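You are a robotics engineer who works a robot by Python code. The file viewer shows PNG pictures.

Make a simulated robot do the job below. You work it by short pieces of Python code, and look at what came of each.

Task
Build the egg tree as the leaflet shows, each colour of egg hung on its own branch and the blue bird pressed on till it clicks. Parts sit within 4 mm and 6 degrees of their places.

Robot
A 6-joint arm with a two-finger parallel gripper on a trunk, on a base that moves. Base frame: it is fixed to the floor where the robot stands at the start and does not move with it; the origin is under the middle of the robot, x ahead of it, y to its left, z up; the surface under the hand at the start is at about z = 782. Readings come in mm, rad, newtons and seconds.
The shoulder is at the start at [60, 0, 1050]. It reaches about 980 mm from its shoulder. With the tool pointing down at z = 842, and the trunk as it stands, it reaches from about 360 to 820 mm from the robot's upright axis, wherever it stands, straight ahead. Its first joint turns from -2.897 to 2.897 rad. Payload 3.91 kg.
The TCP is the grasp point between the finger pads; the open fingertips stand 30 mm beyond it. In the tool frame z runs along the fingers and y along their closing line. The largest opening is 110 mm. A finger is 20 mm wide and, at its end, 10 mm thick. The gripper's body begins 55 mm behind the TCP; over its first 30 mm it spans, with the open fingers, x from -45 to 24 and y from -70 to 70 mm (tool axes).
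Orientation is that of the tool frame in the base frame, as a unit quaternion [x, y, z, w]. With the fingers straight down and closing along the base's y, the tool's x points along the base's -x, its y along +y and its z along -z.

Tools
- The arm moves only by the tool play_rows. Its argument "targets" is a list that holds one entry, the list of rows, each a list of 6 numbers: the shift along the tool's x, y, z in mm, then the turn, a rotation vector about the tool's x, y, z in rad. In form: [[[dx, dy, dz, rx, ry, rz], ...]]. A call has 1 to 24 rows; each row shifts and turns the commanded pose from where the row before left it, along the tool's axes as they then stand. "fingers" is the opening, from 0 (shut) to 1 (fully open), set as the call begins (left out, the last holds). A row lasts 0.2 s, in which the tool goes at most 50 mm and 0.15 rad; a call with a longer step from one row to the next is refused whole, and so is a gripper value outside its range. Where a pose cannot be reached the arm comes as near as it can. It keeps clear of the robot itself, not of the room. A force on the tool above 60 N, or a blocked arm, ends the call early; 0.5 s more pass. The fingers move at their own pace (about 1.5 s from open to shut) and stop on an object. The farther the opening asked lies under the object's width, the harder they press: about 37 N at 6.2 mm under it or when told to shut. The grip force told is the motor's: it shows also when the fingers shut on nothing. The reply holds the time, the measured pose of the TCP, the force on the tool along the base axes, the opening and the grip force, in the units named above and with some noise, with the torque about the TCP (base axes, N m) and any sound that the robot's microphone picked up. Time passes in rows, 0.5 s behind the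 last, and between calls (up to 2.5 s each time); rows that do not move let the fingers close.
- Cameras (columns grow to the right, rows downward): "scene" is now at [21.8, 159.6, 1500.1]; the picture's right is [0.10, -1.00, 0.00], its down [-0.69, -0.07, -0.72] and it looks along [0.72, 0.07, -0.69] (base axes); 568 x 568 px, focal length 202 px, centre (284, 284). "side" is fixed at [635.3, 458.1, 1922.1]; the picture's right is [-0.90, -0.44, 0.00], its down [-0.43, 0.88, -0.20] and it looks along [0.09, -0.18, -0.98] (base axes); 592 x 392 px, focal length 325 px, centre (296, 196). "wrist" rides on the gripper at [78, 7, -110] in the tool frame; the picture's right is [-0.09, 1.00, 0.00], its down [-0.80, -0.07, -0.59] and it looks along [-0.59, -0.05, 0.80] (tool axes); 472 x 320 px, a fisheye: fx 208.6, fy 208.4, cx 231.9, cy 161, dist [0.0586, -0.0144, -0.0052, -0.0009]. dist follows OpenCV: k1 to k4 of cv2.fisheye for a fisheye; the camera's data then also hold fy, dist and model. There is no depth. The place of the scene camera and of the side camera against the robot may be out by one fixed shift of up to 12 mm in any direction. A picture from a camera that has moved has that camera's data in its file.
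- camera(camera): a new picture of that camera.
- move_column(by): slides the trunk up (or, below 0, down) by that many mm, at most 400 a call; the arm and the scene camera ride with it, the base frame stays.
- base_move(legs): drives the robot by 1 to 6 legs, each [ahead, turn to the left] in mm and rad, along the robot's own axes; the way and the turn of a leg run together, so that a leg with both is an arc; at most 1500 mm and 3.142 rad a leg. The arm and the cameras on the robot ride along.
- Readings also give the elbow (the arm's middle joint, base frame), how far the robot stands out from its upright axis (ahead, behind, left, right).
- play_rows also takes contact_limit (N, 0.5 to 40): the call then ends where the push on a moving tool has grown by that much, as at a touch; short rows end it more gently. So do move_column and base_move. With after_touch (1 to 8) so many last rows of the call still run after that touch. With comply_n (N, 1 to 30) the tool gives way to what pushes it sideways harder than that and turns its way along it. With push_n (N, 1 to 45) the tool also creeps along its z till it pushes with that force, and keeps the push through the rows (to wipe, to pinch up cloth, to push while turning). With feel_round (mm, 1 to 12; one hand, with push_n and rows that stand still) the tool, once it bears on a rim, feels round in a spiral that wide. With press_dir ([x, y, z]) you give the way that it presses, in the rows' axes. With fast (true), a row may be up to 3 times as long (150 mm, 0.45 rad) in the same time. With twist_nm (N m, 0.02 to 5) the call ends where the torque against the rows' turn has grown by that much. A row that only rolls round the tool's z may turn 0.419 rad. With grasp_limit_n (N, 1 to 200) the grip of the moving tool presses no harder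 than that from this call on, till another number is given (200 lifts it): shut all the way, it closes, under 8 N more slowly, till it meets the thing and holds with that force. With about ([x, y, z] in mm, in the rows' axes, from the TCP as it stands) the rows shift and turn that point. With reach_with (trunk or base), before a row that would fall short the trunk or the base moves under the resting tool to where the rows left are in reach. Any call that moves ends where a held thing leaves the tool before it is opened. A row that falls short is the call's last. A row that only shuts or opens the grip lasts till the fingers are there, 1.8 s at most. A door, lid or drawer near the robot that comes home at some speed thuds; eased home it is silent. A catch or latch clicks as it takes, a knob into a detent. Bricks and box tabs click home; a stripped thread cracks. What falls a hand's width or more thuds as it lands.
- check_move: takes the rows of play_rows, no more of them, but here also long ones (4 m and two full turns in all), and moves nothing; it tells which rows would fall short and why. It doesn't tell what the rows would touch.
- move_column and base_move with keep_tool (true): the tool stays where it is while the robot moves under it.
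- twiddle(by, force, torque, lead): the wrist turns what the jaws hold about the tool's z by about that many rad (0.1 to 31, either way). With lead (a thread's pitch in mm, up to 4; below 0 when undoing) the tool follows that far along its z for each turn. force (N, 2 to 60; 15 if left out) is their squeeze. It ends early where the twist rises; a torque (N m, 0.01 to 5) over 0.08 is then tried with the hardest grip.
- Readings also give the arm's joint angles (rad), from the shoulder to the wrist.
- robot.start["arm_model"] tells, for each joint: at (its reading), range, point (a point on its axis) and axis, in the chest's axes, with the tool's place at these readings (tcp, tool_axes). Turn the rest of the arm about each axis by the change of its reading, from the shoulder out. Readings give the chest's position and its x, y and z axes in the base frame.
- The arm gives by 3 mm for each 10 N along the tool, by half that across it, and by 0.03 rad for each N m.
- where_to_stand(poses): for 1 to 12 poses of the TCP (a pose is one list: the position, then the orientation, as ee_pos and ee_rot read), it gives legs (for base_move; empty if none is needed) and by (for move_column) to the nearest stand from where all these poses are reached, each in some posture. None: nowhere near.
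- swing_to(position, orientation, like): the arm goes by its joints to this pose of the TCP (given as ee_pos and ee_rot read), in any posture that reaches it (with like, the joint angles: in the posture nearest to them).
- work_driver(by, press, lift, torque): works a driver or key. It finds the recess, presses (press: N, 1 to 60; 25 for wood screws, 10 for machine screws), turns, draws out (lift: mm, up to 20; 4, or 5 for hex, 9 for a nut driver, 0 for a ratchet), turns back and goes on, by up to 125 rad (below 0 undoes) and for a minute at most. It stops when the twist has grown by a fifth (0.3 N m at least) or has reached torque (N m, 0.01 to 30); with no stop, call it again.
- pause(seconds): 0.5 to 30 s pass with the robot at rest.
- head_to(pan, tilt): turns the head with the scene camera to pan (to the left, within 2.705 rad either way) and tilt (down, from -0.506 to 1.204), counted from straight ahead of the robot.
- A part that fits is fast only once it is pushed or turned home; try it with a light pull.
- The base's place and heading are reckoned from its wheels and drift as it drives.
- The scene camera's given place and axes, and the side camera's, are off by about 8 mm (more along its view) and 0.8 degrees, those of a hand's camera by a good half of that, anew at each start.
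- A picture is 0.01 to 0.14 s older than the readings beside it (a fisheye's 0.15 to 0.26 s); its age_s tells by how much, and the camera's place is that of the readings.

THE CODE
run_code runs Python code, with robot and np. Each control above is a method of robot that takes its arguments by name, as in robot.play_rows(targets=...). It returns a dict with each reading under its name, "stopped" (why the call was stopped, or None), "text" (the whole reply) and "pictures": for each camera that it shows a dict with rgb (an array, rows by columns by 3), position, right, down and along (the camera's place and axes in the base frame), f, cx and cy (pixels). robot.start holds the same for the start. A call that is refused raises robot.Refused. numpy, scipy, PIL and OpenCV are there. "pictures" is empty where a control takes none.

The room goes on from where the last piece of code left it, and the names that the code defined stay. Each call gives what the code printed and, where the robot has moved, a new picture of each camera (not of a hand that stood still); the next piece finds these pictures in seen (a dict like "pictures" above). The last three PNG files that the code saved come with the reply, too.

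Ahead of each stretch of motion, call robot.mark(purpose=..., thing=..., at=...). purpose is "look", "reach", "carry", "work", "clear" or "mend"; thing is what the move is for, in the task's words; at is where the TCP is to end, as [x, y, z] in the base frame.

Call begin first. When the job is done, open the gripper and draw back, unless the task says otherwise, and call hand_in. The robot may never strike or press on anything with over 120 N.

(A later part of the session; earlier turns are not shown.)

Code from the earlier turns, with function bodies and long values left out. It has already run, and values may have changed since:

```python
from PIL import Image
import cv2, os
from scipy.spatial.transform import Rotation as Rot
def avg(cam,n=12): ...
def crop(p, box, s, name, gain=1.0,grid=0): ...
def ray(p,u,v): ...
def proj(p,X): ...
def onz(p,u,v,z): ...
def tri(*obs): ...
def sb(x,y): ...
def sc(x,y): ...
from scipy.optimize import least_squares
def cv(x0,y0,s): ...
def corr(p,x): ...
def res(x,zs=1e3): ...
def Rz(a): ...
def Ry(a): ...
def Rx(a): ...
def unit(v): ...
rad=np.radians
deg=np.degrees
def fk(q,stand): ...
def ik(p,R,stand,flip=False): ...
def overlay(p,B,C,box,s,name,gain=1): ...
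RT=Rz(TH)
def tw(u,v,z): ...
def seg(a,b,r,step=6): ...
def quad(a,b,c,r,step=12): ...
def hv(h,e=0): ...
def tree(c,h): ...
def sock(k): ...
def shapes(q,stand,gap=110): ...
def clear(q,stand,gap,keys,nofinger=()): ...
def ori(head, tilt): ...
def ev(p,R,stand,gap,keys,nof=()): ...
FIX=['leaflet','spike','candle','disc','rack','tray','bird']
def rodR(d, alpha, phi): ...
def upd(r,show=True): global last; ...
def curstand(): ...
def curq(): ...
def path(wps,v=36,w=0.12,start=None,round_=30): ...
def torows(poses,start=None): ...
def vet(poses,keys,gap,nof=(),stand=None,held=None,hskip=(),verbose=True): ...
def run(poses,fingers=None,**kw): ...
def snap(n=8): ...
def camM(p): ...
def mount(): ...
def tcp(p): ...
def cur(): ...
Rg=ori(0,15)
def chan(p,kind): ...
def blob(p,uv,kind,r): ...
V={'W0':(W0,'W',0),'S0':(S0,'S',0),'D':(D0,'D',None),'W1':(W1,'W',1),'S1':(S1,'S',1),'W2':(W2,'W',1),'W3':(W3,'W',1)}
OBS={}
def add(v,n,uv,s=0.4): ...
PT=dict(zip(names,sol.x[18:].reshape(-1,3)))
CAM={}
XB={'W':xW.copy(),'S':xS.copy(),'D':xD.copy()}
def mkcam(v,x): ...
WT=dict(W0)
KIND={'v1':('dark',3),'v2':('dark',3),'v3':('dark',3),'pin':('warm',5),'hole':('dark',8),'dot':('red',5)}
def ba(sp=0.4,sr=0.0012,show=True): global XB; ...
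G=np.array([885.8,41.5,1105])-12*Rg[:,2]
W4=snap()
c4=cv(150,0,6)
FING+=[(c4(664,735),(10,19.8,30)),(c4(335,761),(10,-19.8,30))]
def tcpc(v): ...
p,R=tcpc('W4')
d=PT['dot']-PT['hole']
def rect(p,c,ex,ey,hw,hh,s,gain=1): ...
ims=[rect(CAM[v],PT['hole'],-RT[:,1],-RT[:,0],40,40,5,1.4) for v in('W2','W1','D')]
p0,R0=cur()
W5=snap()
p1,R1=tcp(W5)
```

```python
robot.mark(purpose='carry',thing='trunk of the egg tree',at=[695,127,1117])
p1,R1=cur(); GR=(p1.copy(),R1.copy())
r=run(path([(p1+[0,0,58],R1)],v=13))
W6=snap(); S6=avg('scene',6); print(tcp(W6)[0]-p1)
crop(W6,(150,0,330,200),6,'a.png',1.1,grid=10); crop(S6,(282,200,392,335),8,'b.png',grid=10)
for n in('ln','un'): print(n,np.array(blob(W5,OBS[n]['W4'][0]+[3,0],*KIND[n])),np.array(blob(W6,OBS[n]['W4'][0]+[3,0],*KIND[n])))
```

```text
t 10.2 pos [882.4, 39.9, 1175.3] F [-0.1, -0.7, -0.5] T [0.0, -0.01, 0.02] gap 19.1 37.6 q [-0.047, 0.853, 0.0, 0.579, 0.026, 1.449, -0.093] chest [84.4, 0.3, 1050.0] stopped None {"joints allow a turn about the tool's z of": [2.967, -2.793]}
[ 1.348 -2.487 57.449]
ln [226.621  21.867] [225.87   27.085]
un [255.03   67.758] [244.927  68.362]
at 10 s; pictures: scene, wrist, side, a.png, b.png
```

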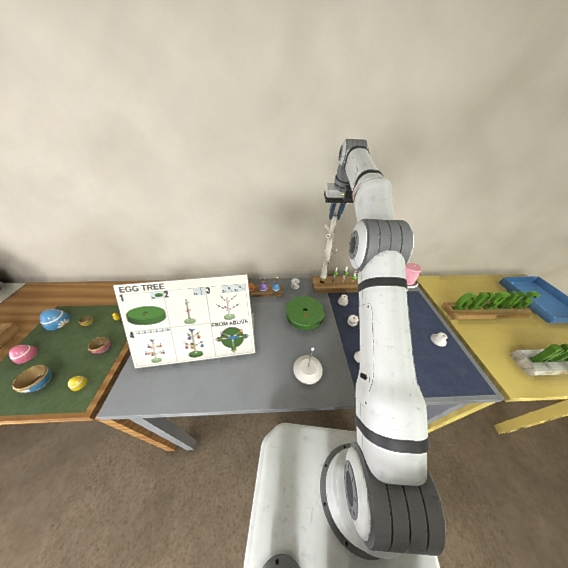

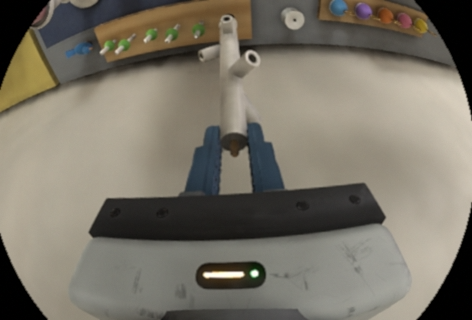

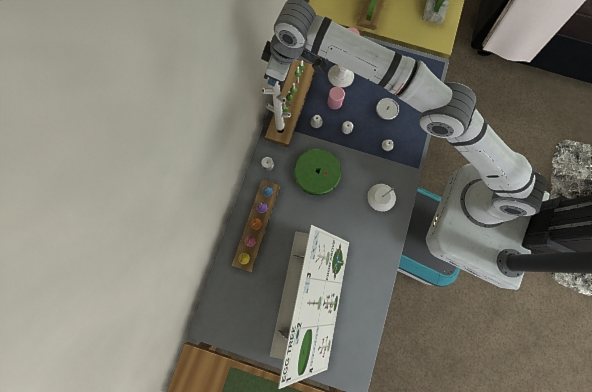

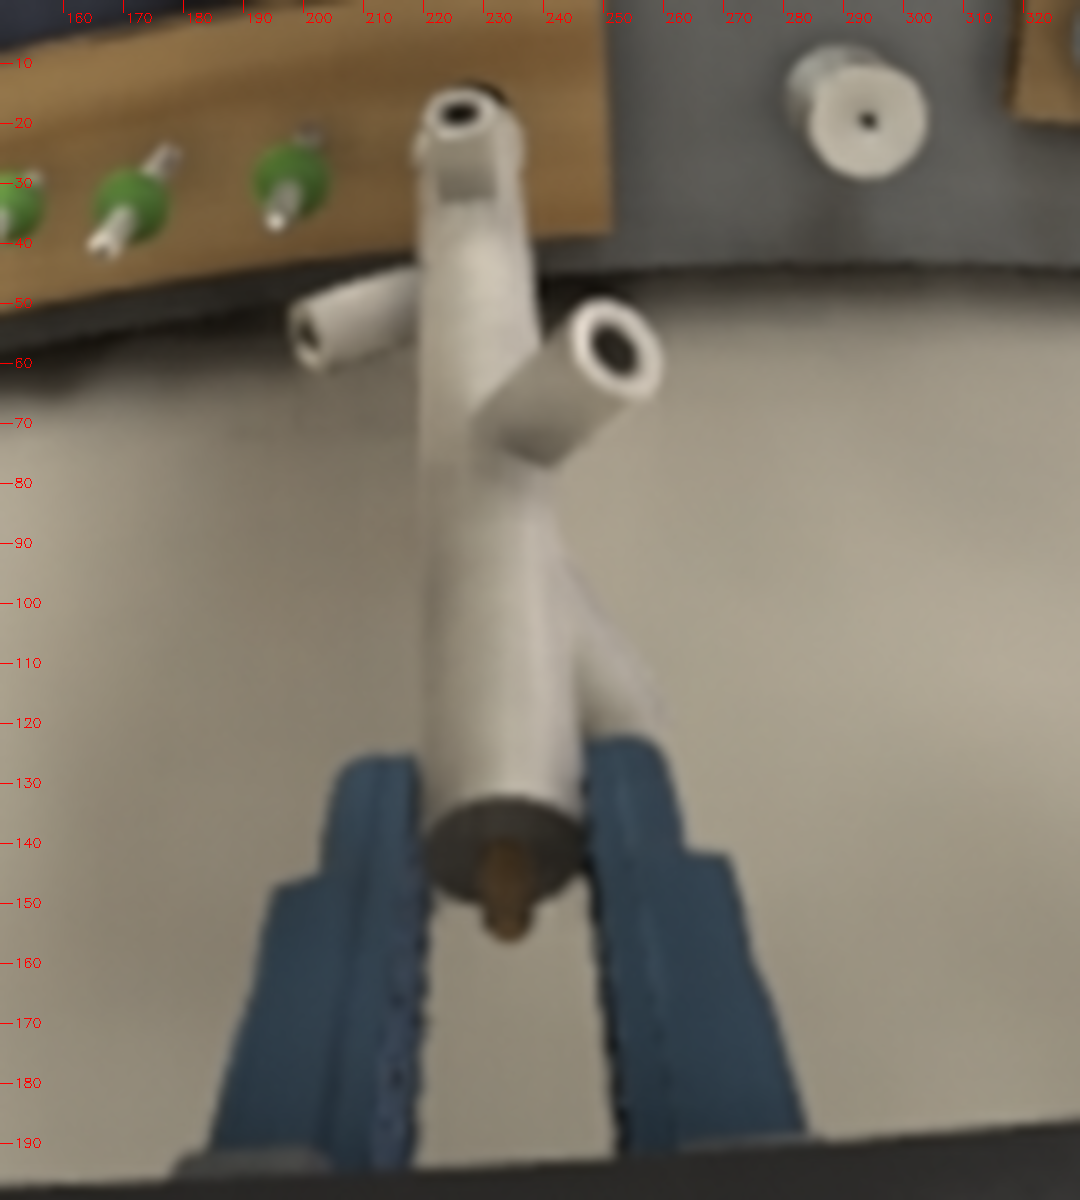

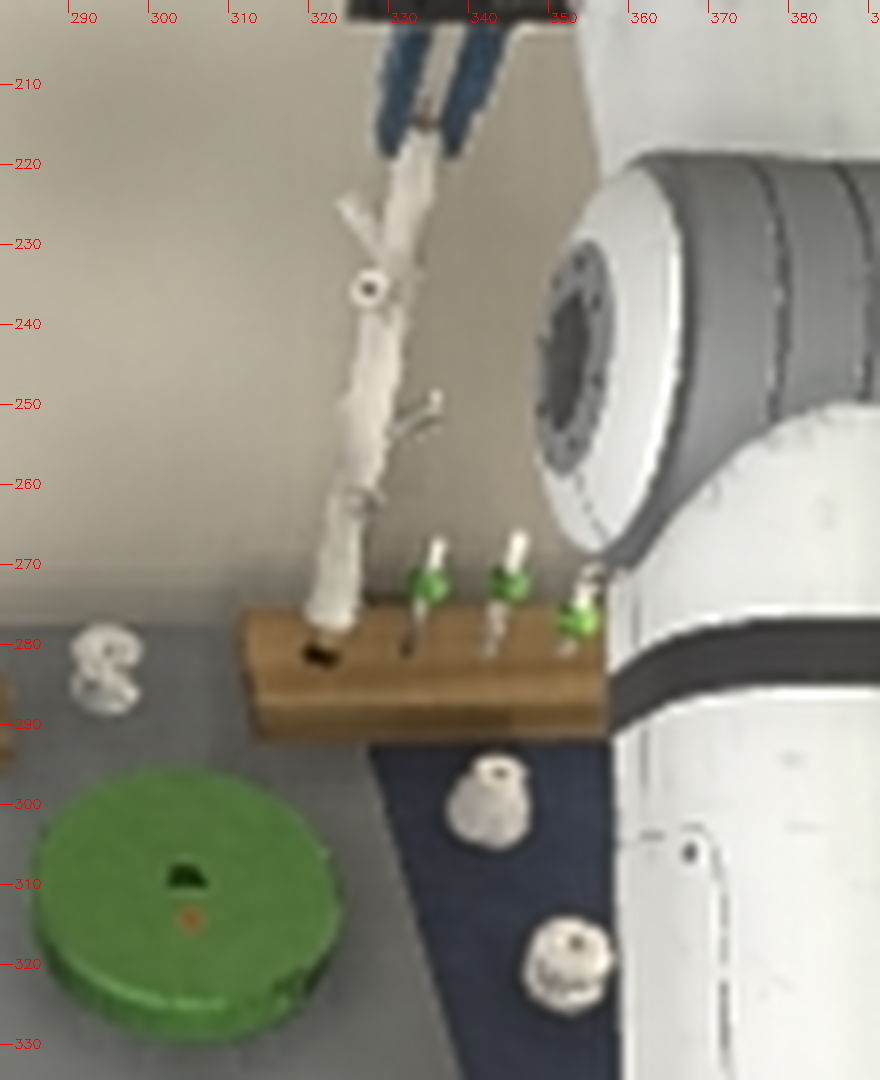

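```python
print(r['text'])
W6b=avg('wrist',8); D6=avg('side',6)
print(W6b['position'],W6['position'],W6b['age_s'],W6['age_s'])
for p in (W6,W6b): print(np.array(blob(p,(252,58),*KIND['un'])),np.array(blob(p,(226,18.5),*KIND['ln'])))
for i in range(8):
    p=robot.camera(camera='wrist')['pictures']['wrist']; p=dict(p); p['f64']=p['rgb'].astype(float); print(p['age_s'],np.array(blob(p,(252,58),*KIND['un'])))
V['W5']=(W5,'W',1); V['W6']=(W6,'W',1)
for n,xy in {'b1':(266,242),'b2':(85,272)}.items(): add('W5',n,c4(*xy))
for n,xy in {'b1':(292,181),'b2':(132,207)}.items(): add('W6',n,c4(*xy))
add('W5','gob',blob(W5,c4(913,169),'dark',4),0.25); add('W6','gob',blob(W6,c4(868,121),'dark',3.5),0.25)
ba(show=['hole'])
TC=np.r_[(PT['ttop'][:2]+PT['tbase'][:2])/2,811.]
TM0={n:PT[n]-TC for n in('ln','lf','un','ttop','toppin','tbase')}
def pnp(obs,M,x0,prior=None):
    def f(x):
        R=Rot.from_rotvec(x[3:]).as_matrix()
        r=[(proj(c,x[:3]+R@M[n])-uv)/s for c,n,uv,s in obs]
        if prior: r.append(prior(x[:3],R))
        return np.concatenate(r)
    s=least_squares(f,x0,x_scale='jac'); print('pnp',s.x[:3],deg(s.x[3:]),'res',s.fun.round(1),'sd',np.sqrt(np.diag(np.linalg.inv(s.jac.T@s.jac)))); return s.x
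c=CAM['W6']; cS=corr(S6,XB['S']); cs6=cv(282,200,8)
x6=pnp([(c,'ln',blob(W6,(226,18.5),*KIND['ln']),.25),(c,'un',blob(W6,(252,58),*KIND['un']),.25),(c,'lf',c4(308,334),.4),(c,'ttop',c4(506,851),.4),(c,'toppin',c4(508,925),.6),(c,'tbase',c4(469,145),.8),
 (cS,'un',cs6(369,288),.5)],TM0,np.r_[TC+[0,0,37],0,0,0])
p,R=tcpc('W6'); print({n:(R.T@(x6[:3]+Rot.from_rotvec(x6[3:]).apply(TM0[n])-p)).round(1) for n in('ttop','tbase')})
crop(S6,(305,255,345,295),22,'a.png',grid=5); crop(D6,(255,60,315,150),11,'b.png',1.4,grid=10)
```

```text
t: 10.2
ee_pos: [882.4, 39.9, 1175.3]
ee_rot: [-0.069, 0.989, 0.01, 0.13]
wrist_force: [-0.1, -0.7, -0.5]
ft_torque: [0.0, -0.01, 0.02]
finger_gap: 19.1
finger_force: 37.6
joint angles: [-0.047, 0.853, 0.0, 0.579, 0.026, 1.449, -0.093]
elbow: [468.9, 18.5, 1286.0]
joints allow a turn about the tool's z of: [2.967, -2.793]
trunk travel left (down, up): [-475.0, 135.0]
robot x, y, heading: [82.7, -2.4, -0.004]
stands out: [830.0, 260.0, 263.0, 263.0]
chest position: [84.4, 0.3, 1050.0]
chest axes: [[1.0, -0.0001, -0.0005], [0.0001, 1.0, -0.0001], [0.0005, 0.0001, 1.0]]
head pan, tilt: [0.098, 0.761]
[ 779.9   31.5 1260.8] [ 779.9   31.5 1260.8] 0.192 0.192
[251.974  57.884] [226.143  18.469]
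[251.975  57.883] [226.142  18.468]
0.192 [251.976  57.89 ]
0.192 [251.975  57.89 ]
0.192 [251.981  57.887]
0.192 [251.976  57.882]
0.192 [251.971  57.886]
0.192 [251.974  57.882]
0.192 [251.973  57.888]
0.192 [251.974  57.891]
cost 28.5 n 192 W [-1.968 -0.491  1.961] [ 2.576  5.152 -0.905] sd [0.4   0.641 0.481] [2.876 2.21  1.766] {'st0': array([ 1.553,  1.27 , -0.003])}
hole [694.7 123.  810.8] sd [1.2 1.  1.6] {'W0': 0.2, 'S0': 0.2, 'D': 0.3, 'W1': 0.2, 'W2': 0.2, 'S1': 0.1}
pnp [887.084  39.47  845.239] [-0.301  0.271  0.278] res [-0.1 -0.4  0.3  0.2  0.2  0.5 -0.3  0.2  0.1 -0.5 -0.2  0.3  0.6  0. ] sd [0.58  0.577 0.789 0.002 0.004 0.008]
{'ttop': array([-0.1,  0. , 21.1]), 'tbase': array([ 82.2,  -1.3, 319.1])}
at 10 s; pictures: a.png, b.png
```

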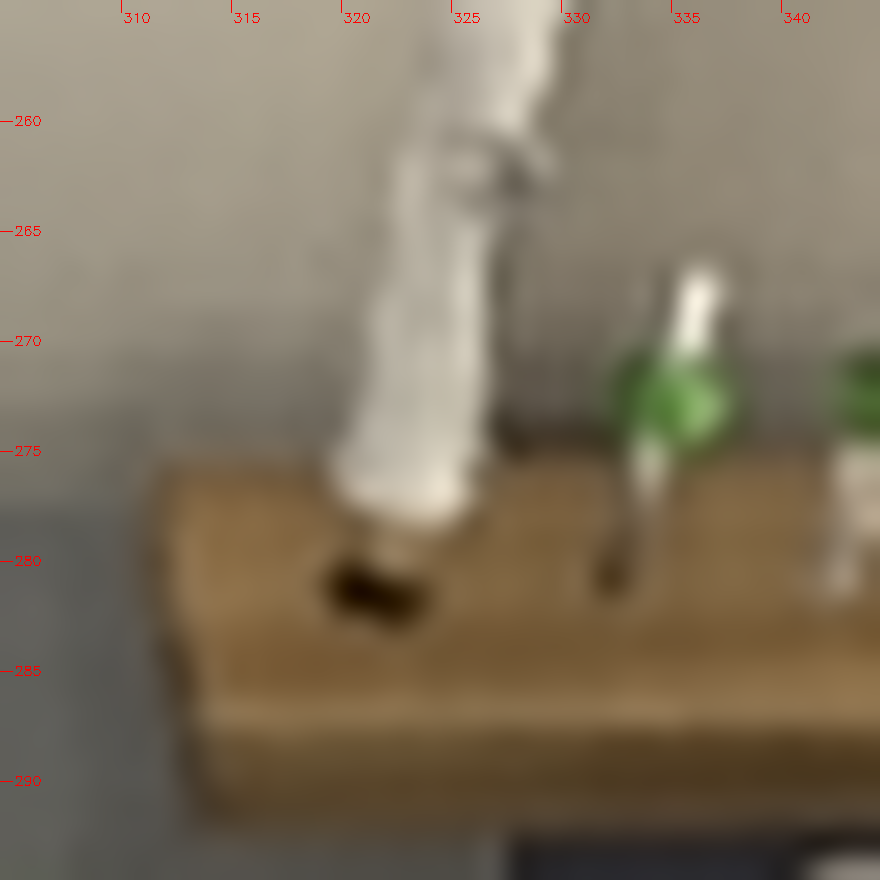

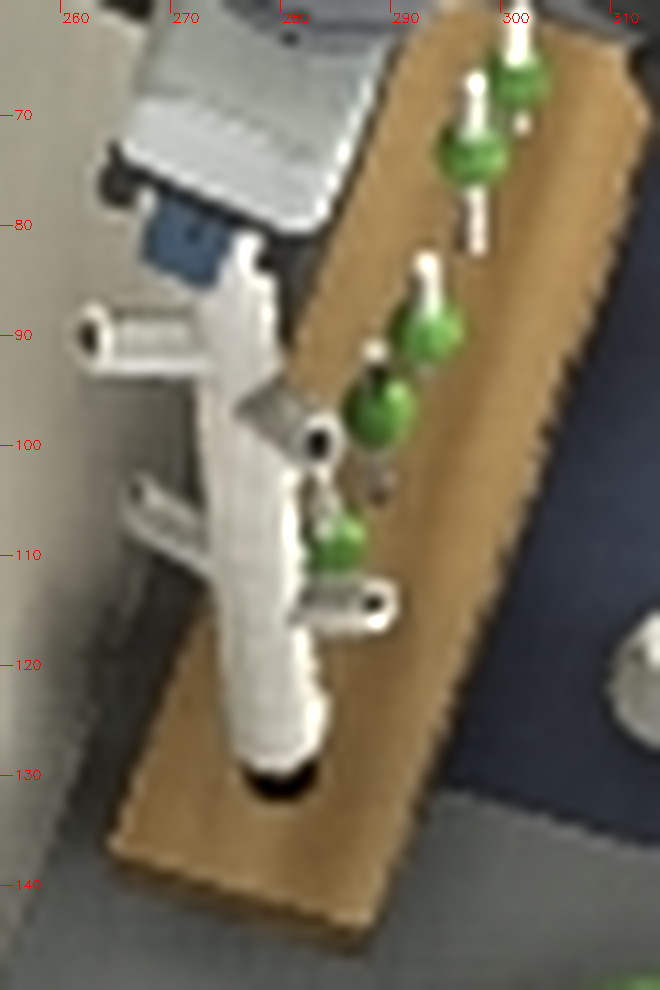

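```python
robot.mark(purpose='mend',thing='trunk of the egg tree',at=[882,42,1141])
p,R=cur()
r=run([(p+[-1.1,2.0,-2.5],R)]+[(p+[-1.1,2.0,-2.5-4.6*i],R) for i in range(1,8)],contact_limit=5)
print(r['text'])
W7=snap(); print(tcp(W7)[0]-GR[0])
crop(W7,(150,0,330,200),6,'a.png',1.1,grid=10)
```

```text
t 12.2 pos [881.4, 41.3, 1138.9] F [-0.2, 0.7, -0.9] T [0.03, 0.0, -0.02] gap 19.1 36.8 q [-0.049, 0.812, 0.0, 0.752, 0.026, 1.316, -0.094] chest [84.3, 0.3, 1050.0] stopped None {"joints allow a turn about the tool's z of": [2.967, -2.793]}
t: 12.2
ee_pos: [881.4, 41.3, 1138.9]
ee_rot: [-0.069, 0.989, 0.01, 0.131]
wrist_force: [-0.2, 0.7, -0.9]
ft_torque: [0.03, 0.0, -0.02]
finger_gap: 19.1
finger_force: 36.8
joint angles: [-0.049, 0.812, 0.0, 0.752, 0.026, 1.316, -0.094]
elbow: [458.3, 14.3, 1296.4]
joints allow a turn about the tool's z of: [2.967, -2.793]
trunk travel left (down, up): [-475.0, 135.0]
robot x, y, heading: [82.7, -2.4, -0.004]
stands out: [828.0, 260.0, 263.0, 263.0]
chest position: [84.3, 0.3, 1050.0]
chest axes: [[1.0, -0.0001, -0.0003], [0.0001, 1.0, 0.0], [0.0003, 0.0, 1.0]]
head pan, tilt: [0.098, 0.761]
[ 1.042 -1.654 22.516]
at 12 s; pictures: scene, wrist, side, a.png
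```

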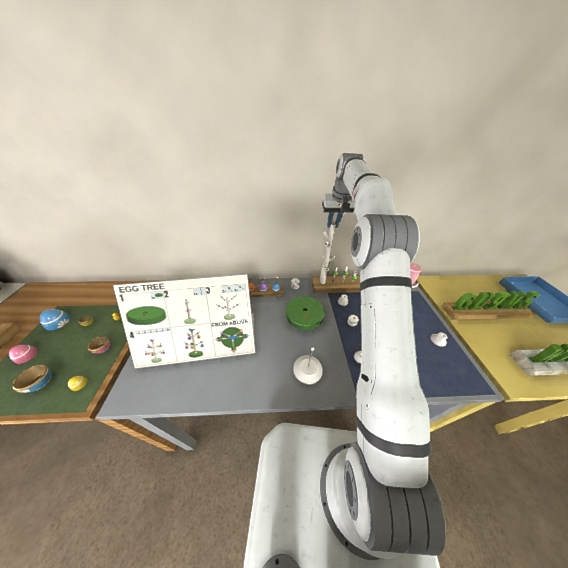

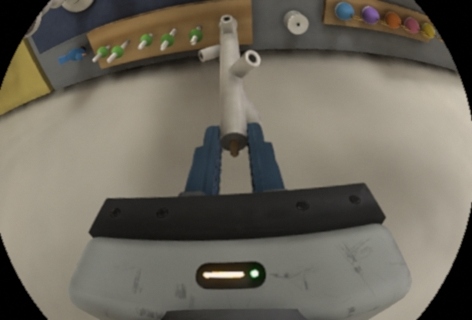

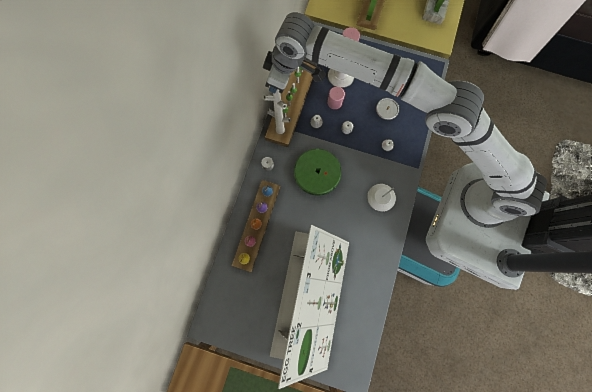

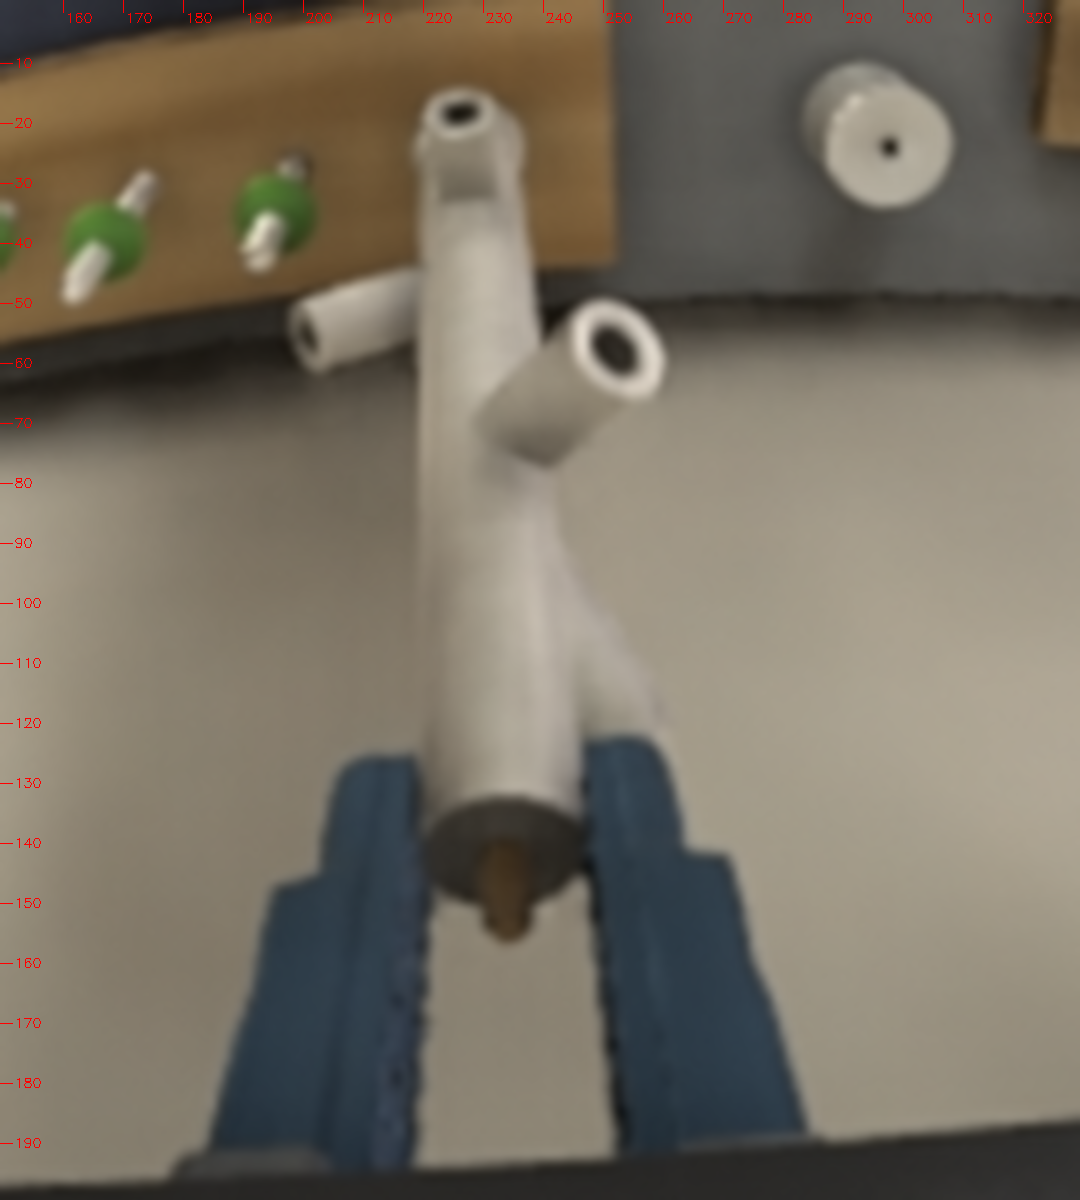

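```python
robot.mark(purpose='mend',thing='trunk of the egg tree',at=[882,41,1117])
p,R=cur()
r=run([(p,R),(p+[0,0,-1],R),(p+[0,0,-8],R),(p+[0,0,-17],R),(p+[0,0,-23],R)],fingers=0.3)
W8=snap(2); print(tcp(W8)[0]-GR[0])
r=upd(robot.play_rows(targets=[[[0]*6]*3],fingers=0.0))
W9=snap(2); print(tcp(W9)[0]-GR[0])
robot.mark(purpose='carry',thing='trunk of the egg tree',at=[695,127,1117])
p,R=cur()
r=run([(p+[0,0,5*i],R) for i in range(1,9)],contact_limit=8)
W10=snap(2); print(tcp(W10)[0]-GR[0])
Image.fromarray(np.hstack([crop(w,(190,0,280,200),5,None,1.1,grid=10) for w in (W8,W9,W10)])).save('a.png')
```

```text
t 13.9 pos [880.3, 42.8, 1119.2] F [0.3, -0.6, -0.6] T [0.02, 0.02, 0.01] gap 33.3 0.0 q [-0.049, 0.799, 0.0, 0.833, 0.026, 1.248, -0.096] chest [84.2, 0.3, 1050.0] stopped None {"joints allow a turn about the tool's z of": [2.967, -2.793]}
[-0.98   0.444  0.769]
t 15.6 pos [880.9, 42.5, 1117.4] F [1.1, -0.3, -0.4] T [-0.02, 0.0, 0.02] gap 19.7 36.7 q [-0.049, 0.799, 0.0, 0.834, 0.026, 1.246, -0.096] chest [84.3, 0.3, 1050.0] stopped None {'mean force': [0.0, -0.14, -0.2], "joints allow a turn about the tool's z of": [2.967, -2.793]}
[-1.15   0.321  0.214]
t 17.6 pos [878.9, 40.7, 1157.7] F [-1.0, 0.0, -0.9] T [-0.02, 0.02, -0.01] gap 19.7 36.8 q [-0.049, 0.817, 0.0, 0.693, 0.026, 1.37, -0.093] chest [84.3, 0.2, 1050.0] stopped None {"joints allow a turn about the tool's z of": [2.967, -2.793]}
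[-0.756 -0.644 40.01 ]
at 18 s; pictures: scene, wrist, side, a.png
```

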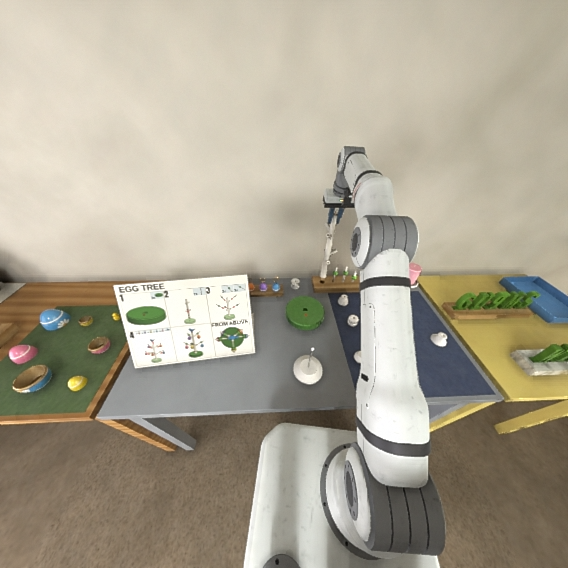

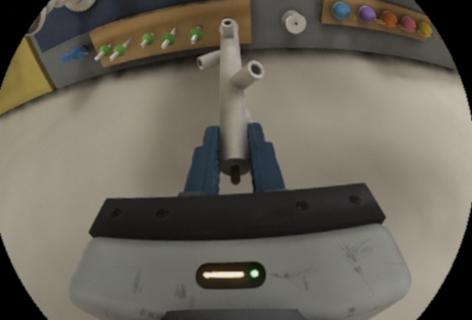

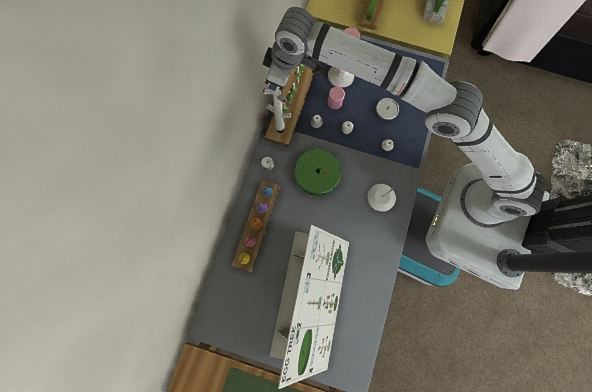

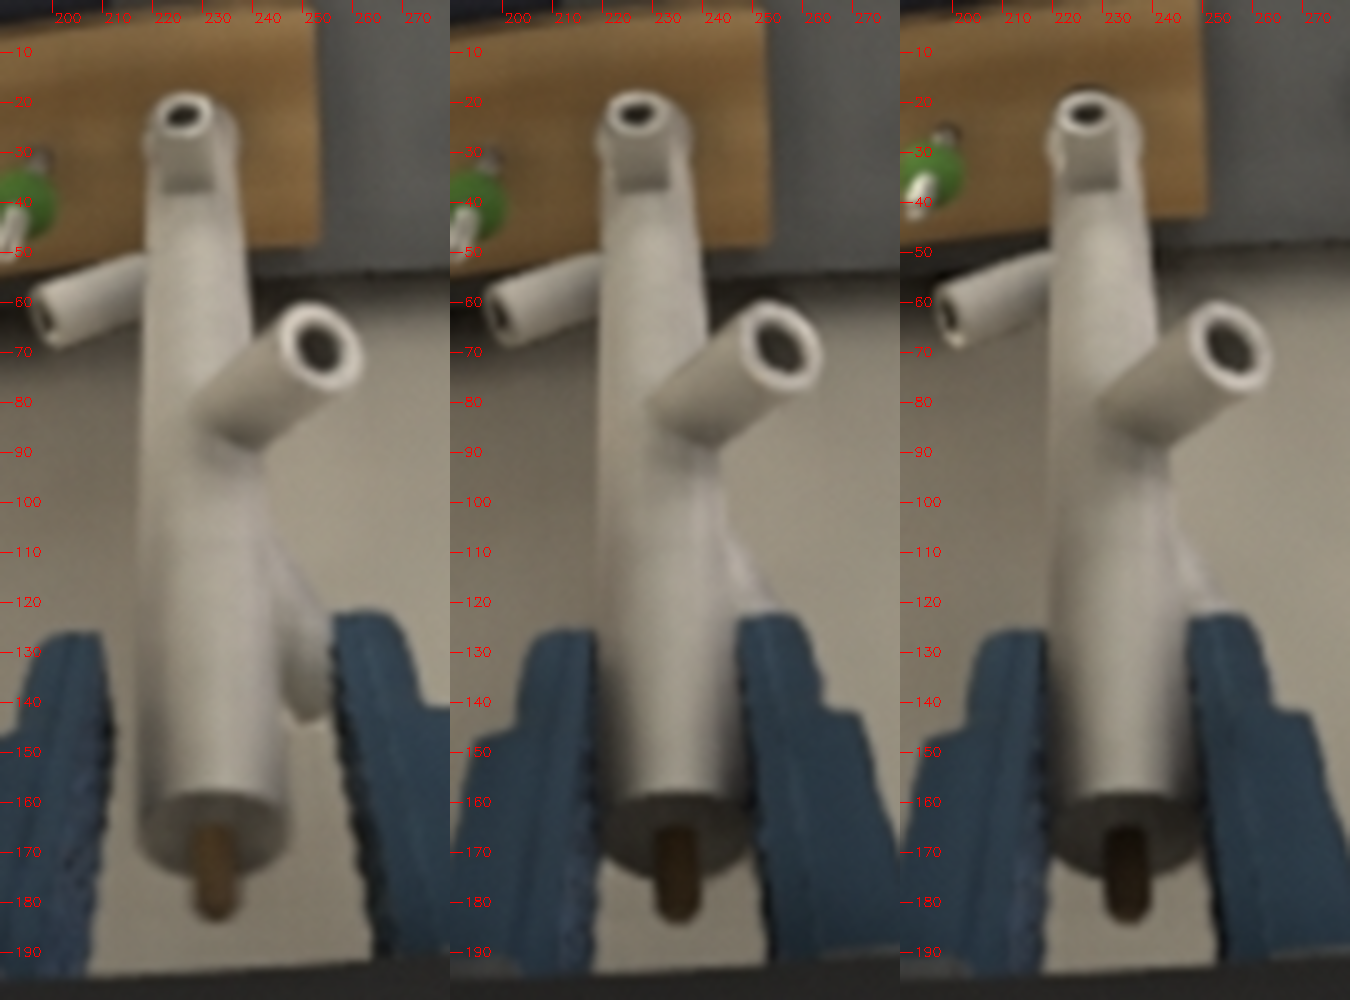

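```python
def wcam(p): return corr(p,XB['W'])
def toolcam(): return corr(WT,XB['W'])
def c10(x,y): return cv(190,0,5)(x-900,y)
tc=toolcam()
obsT=[(tc,'ln',blob(W10,c10(1087,114),*KIND['ln']),.25),(tc,'un',blob(W10,c10(1229,346),*KIND['un']),.25),(tc,'lf',c10(948,317),.4),(tc,'ttop',c10(1127,836),.4),(tc,'toppin',c10(1129,909),.5),(tc,'tbase',c10(1095,141),.8)]
p,R=cur()
xT=pnp(obsT,TM0,np.r_[R.T@(TC+[0,0,40]-p),Rot.from_matrix(R.T).as_rotvec()])
RtT=Rot.from_rotvec(xT[3:]).as_matrix(); print('world',p+R@xT[:3]-TC,deg(Rot.from_matrix(R@RtT).as_rotvec()))
DC=PT['hole']+1.0*hv(rad(7.5))
def tool_for(Pw,Rw,t,Rt): R=Rw@Rt.T; return np.array(Pw)-R@t,R
pT,RTt=tool_for(DC+[0,0,38],Rz(rad(-90)),xT[:3],RtT)
pm,Rm_=tool_for((DC+TC)/2+[0,0,62],Rz(rad(-42)),xT[:3],RtT)
pa=path([(pm,Rm_),(pT,RTt)],v=22,w=0.11,round_=60)
held=np.array([list(xT[:3]+RtT@[0,0,z])+[12] for z in range(-14,250,12)])
vet(pa,FIX+['b1','b2'],20,held=held);
```

```text
pnp [ 74.731  -0.491 296.414] [  11.346 -164.738   -1.754] res [-1.1  0.5  0.6 -0.   1.4 -0.9 -0.5 -0.1 -0.1  0.3 -0.1 -0.1] sd [0.594 0.552 0.496 0.01  0.003 0.004]
world [-0.139  0.32  40.658] [-0.065 -0.082  0.06 ]
0 [ 875.   44. 1159.] [-0.06  0.79  0.74  0.01  1.35 -0.03] 0.06 0.66 (38.0, 'wall/rail') (9.3, 'rack')
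1 [ 861.   50. 1162.] [-0.08  0.73  0.84 -0.02  1.31  0.1 ] 0.13 0.7 (43.5, 'wall/rail') (12.3, 'rack')
2 [ 848.   57. 1165.] [-0.1   0.69  0.91 -0.06  1.29  0.23] 0.13 0.72 (49.4, 'wall/rail') (15.7, 'rack')
3 [ 834.   63. 1168.] [-0.12  0.65  0.97 -0.09  1.28  0.36] 0.13 0.73 (55.8, 'wall/rail') (18.5, 'rack')
4 [ 821.   69. 1171.] [-0.14  0.61  1.03 -0.12  1.27  0.49] 0.13 0.74 (62.8, 'wall/rail') (25.1, 'rack')
5 [ 808.   75. 1173.] [-0.16  0.58  1.07 -0.15  1.27  0.62] 0.13 0.74 (70.1, 'wall/rail') (34.0, 'rack')
6 [ 795.   81. 1174.] [-0.18  0.55  1.11 -0.18  1.28  0.75] 0.13 0.73 (77.9, 'wall/rail') (44.1, 'rack')
7 [ 783.   86. 1174.] [-0.19  0.53  1.15 -0.2   1.29  0.88] 0.13 0.72 (86.1, 'wall/rail') (36.2, 'disc')
8 [ 770.   92. 1173.] [-0.21  0.51  1.19 -0.22  1.3   1.01] 0.13 0.71 (94.8, 'wall/rail') (28.9, 'disc')
9 [ 758.   98. 1171.] [-0.23  0.5   1.22 -0.24  1.31  1.14] 0.13 0.7 (104.0, 'wall/rail') (23.2, 'disc')
10 [ 747.  103. 1168.] [-0.25  0.48  1.25 -0.25  1.32  1.26] 0.13 0.68 (113.8, 'wall/rail') (19.5, 'disc')
11 [ 735.  108. 1165.] [-0.27  0.47  1.28 -0.26  1.34  1.39] 0.12 0.67 (124.4, 'wall/rail') (16.4, 'disc')
12 [ 724.  114. 1162.] [-0.28  0.46  1.3  -0.26  1.36  1.51] 0.12 0.65 (135.8, 'wall/rail') (13.4, 'disc')
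13 [ 712.  119. 1159.] [-0.3   0.45  1.33 -0.27  1.37  1.63] 0.12 0.63 (148.0, 'wall/rail') (10.4, 'disc')
14 [ 700.  124. 1156.] [-0.31  0.44  1.35 -0.26  1.39  1.74] 0.12 0.62 (161.0, 'wall/rail') (7.4, 'disc')
15 [ 695.  127. 1154.] [-0.32  0.43  1.36 -0.26  1.4   1.8 ] 0.06 0.61 (167.3, 'wall/rail') (6.4, 'disc')
at 18 s; pictures: none, as the robot has not moved
```

```python
robot.mark(purpose='carry',thing='trunk of the egg tree',at=[695,127,1116])
r=run(pa)
W11=snap(3); S11=avg('scene',4); D11=avg('side',4); p,R=tcp(W11); print(p-pT,Rot.from_matrix(R@RTt.T).as_rotvec()*1e3)
print('tenon tip',p+R@(xT[:3]+RtT@[0,0,-25])-DC)
crop(W11,(170,0,290,100),10,'a.png',1.1,grid=10); crop(S11,(275,230,345,335),10,'b.png',grid=10)
```

```text
t 21.5 pos [694.1, 126.2, 1155.4] F [0.5, 0.4, -1.1] T [0.01, 0.02, 0.03] gap 19.7 37.0 q [-0.319, 0.429, 0.0, 1.361, -0.264, 1.401, 1.796] chest [84.3, 0.3, 1050.0] stopped None {"joints allow a turn about the tool's z of": [1.222, -4.712]}
[-1.677 -0.845  1.731] [-4.14   1.97   6.834]
tenon tip [-2.296 -2.209 14.749]
at 21 s; pictures: scene, wrist, side, a.png, b.png
```

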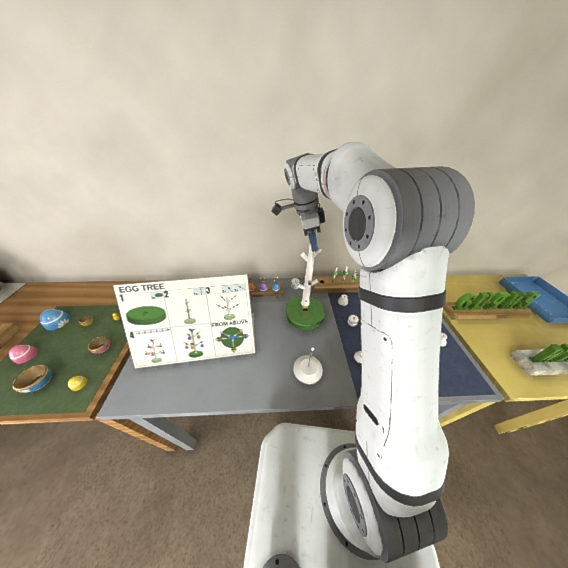

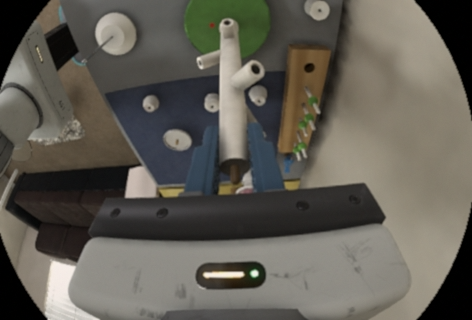

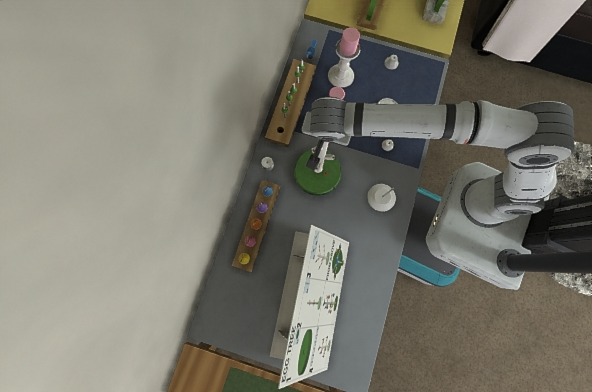

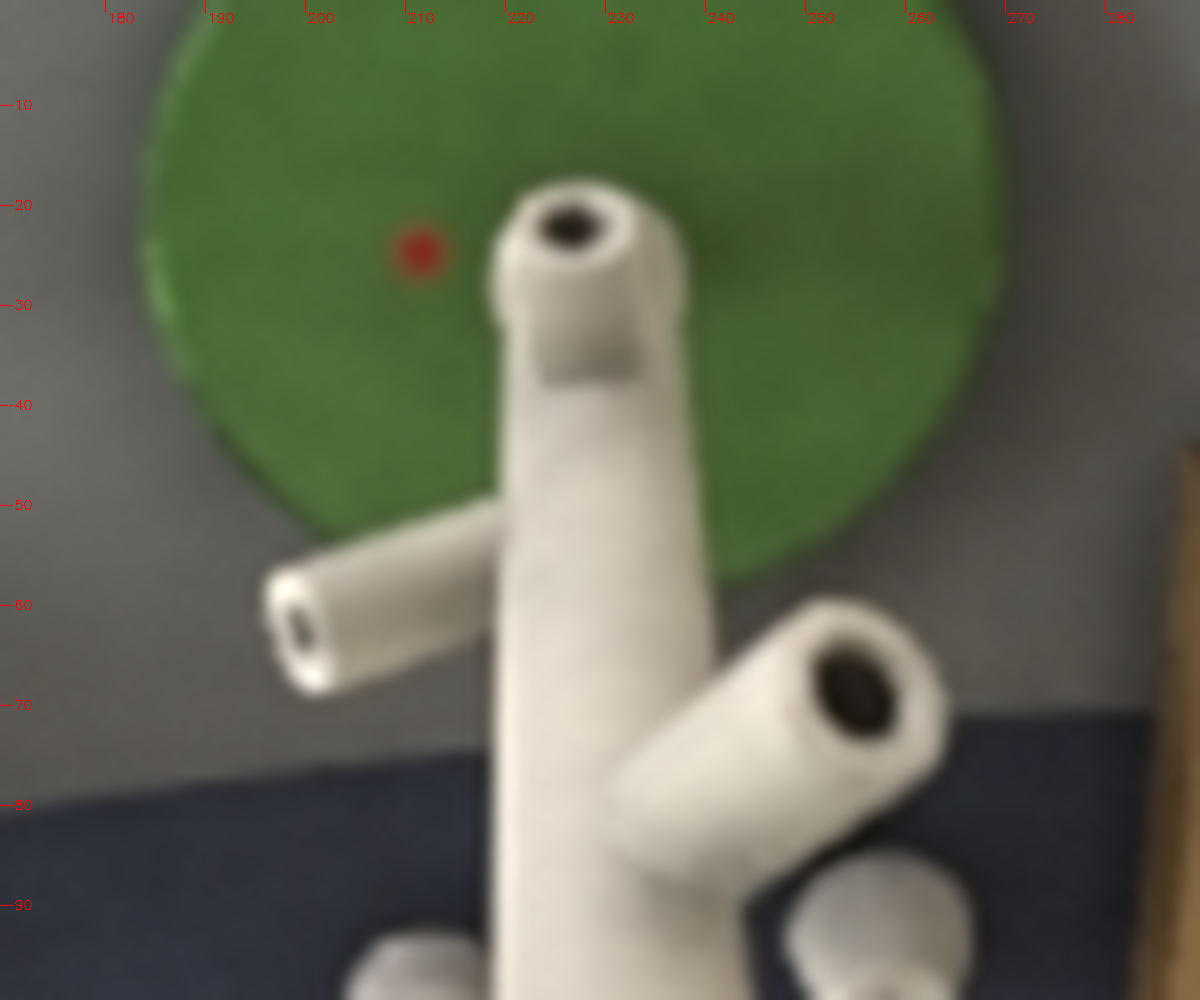

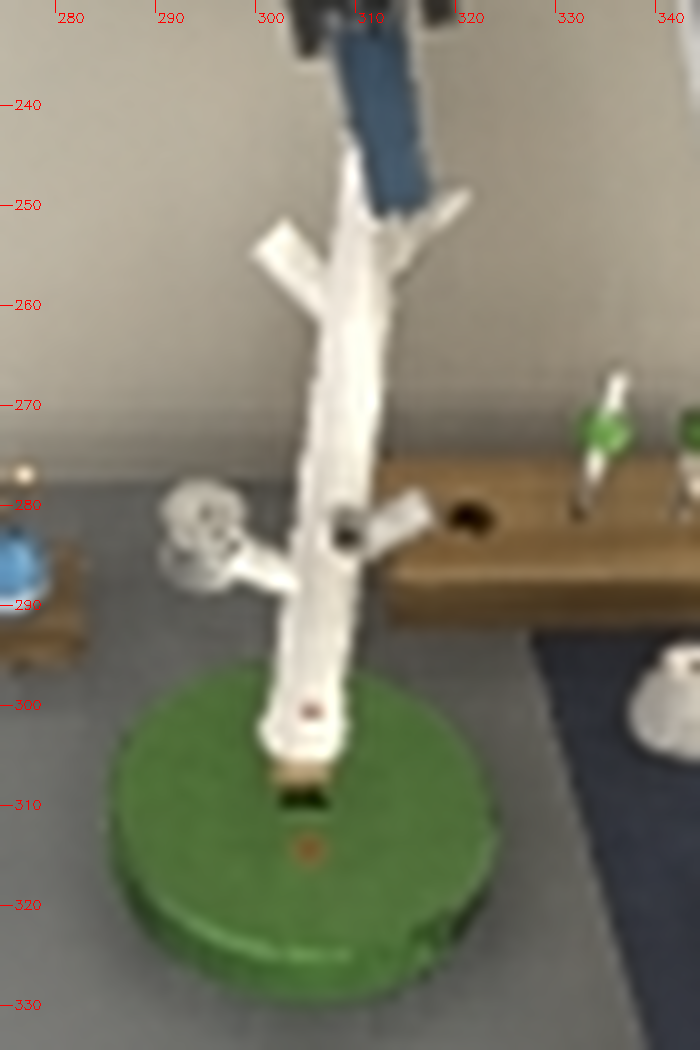

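```python
V['W11']=(W11,'W',1)
def auto(v,ns,s=0.3,tol=3):
    for n in ns:
        g=proj(mkcam(v,XB),PT[n])
        try: b=np.array(blob(V[v][0],g,*KIND[n]))
        except Exception as e: print(v,n,'fail'); continue
        ok=np.linalg.norm(b-g)<tol; print(v,n,g.round(1),(b-g).round(2),'' if ok else 'REJECT')
        if ok: add(v,n,b,s)
KIND['gob']=('dark',3.2); KIND['v1']=('dark',2.5)
auto('W11',['dot','gob','v1','pin','v2','v3'])
crop(W11,(90,0,340,180),5.5,'a.png',1.2,grid=10)
ba(show=['hole','dot','ttop','tbase','ln','lf','un','gob','v1','pin','v2','v3'])
```

```text
W11 dot [213.6  22.8] [-2.02  1.97] 
W11 gob [321.    8.9] [-1.78  1.22] 
W11 v1 [149.7 106.2] [-0.86  1.31] 
W11 pin [177.9 140.6] [-1.51  1.4 ] 
W11 v2 [213.5 105.3] [-1.89  1.17] 
W11 v3 [261.   99.7] [0.81 0.09] 
cost 40.8 n 204 W [-2.279 -0.115  1.627] [ 7.03   7.014 -0.901] sd [0.312 0.588 0.463] [1.885 1.613 1.534] {'st0': array([ 2.061,  0.798, -0.002])}
v1 [503.  -85.4 816. ] sd [0.7 0.8 1.2] {'W0': 0.4, 'S0': 0.4, 'D': 0.3, 'W1': 0.1, 'W11': 0.2}
v2 [666.3 -81.6 817.2] sd [0.7 0.7 1.5] {'W0': 0.4, 'S0': 0.2, 'D': 0.2, 'W2': 0.3, 'S1': 0.1, 'W11': 0.5}
v3 [784.9 -54.2 817.9] sd [1.  0.8 1.7] {'S0': 0.4, 'D': 1.1, 'W2': 0.4, 'S1': 0.4, 'W11': 0.7}
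pin [ 560.4 -213.8  814.5] sd [0.8 0.7 1.4] {'W0': 0.4, 'S0': 0.3, 'D': 0.2, 'W1': 0.1, 'W11': 0.2}
hole [692.4 122.3 812. ] sd [0.8 0.8 1.3] {'W0': 0.1, 'S0': 0.2, 'D': 0.2, 'W1': 0.2, 'W2': 0.1, 'S1': 0.0}
dot [663.3 118.3 812.2] sd [0.6 0.7 1.2] {'W0': 0.1, 'S0': 0.5, 'D': 0.3, 'W1': 0.2, 'W2': 0.2, 'S1': 0.3, 'W11': 0.3}
ln [848.1  36.7 918.3] sd [0.6 0.4 1.4] {'W2': 0.1, 'W3': 0.1, 'S1': 0.2, 'D': 0.3, 'W4': 0.1}
lf [889.5   4.9 957.6] sd [0.9 0.5 1.5] {'W2': 0.6, 'W3': 0.3, 'W4': 0.1}
gob [868.6 175.2 815.5] sd [0.7 0.6 1.5] {'W2': 0.2, 'W3': 0.0, 'S1': 0.2, 'D': 0.5, 'W4': 0.2, 'W5': 0.1, 'W6': 0.1, 'W11': 0.2}
un [ 851.5   57.8 1050.8] sd [1.  0.4 1.9] {'W3': 0.2, 'S1': 0.3, 'D': 0.1, 'S0': 0.2, 'W4': 0.1}
ttop [ 885.1   41.1 1120.5] sd [1.2 0.4 1.1] {'W3': 0.2, 'D': 0.3, 'W4': 0.1}
tbase [884.1  42.2 809.7] sd [1.3 0.8 3.3] {'W3': 0.3, 'W2': 0.3, 'W4': 0.5}
at 21 s; pictures: a.png
```

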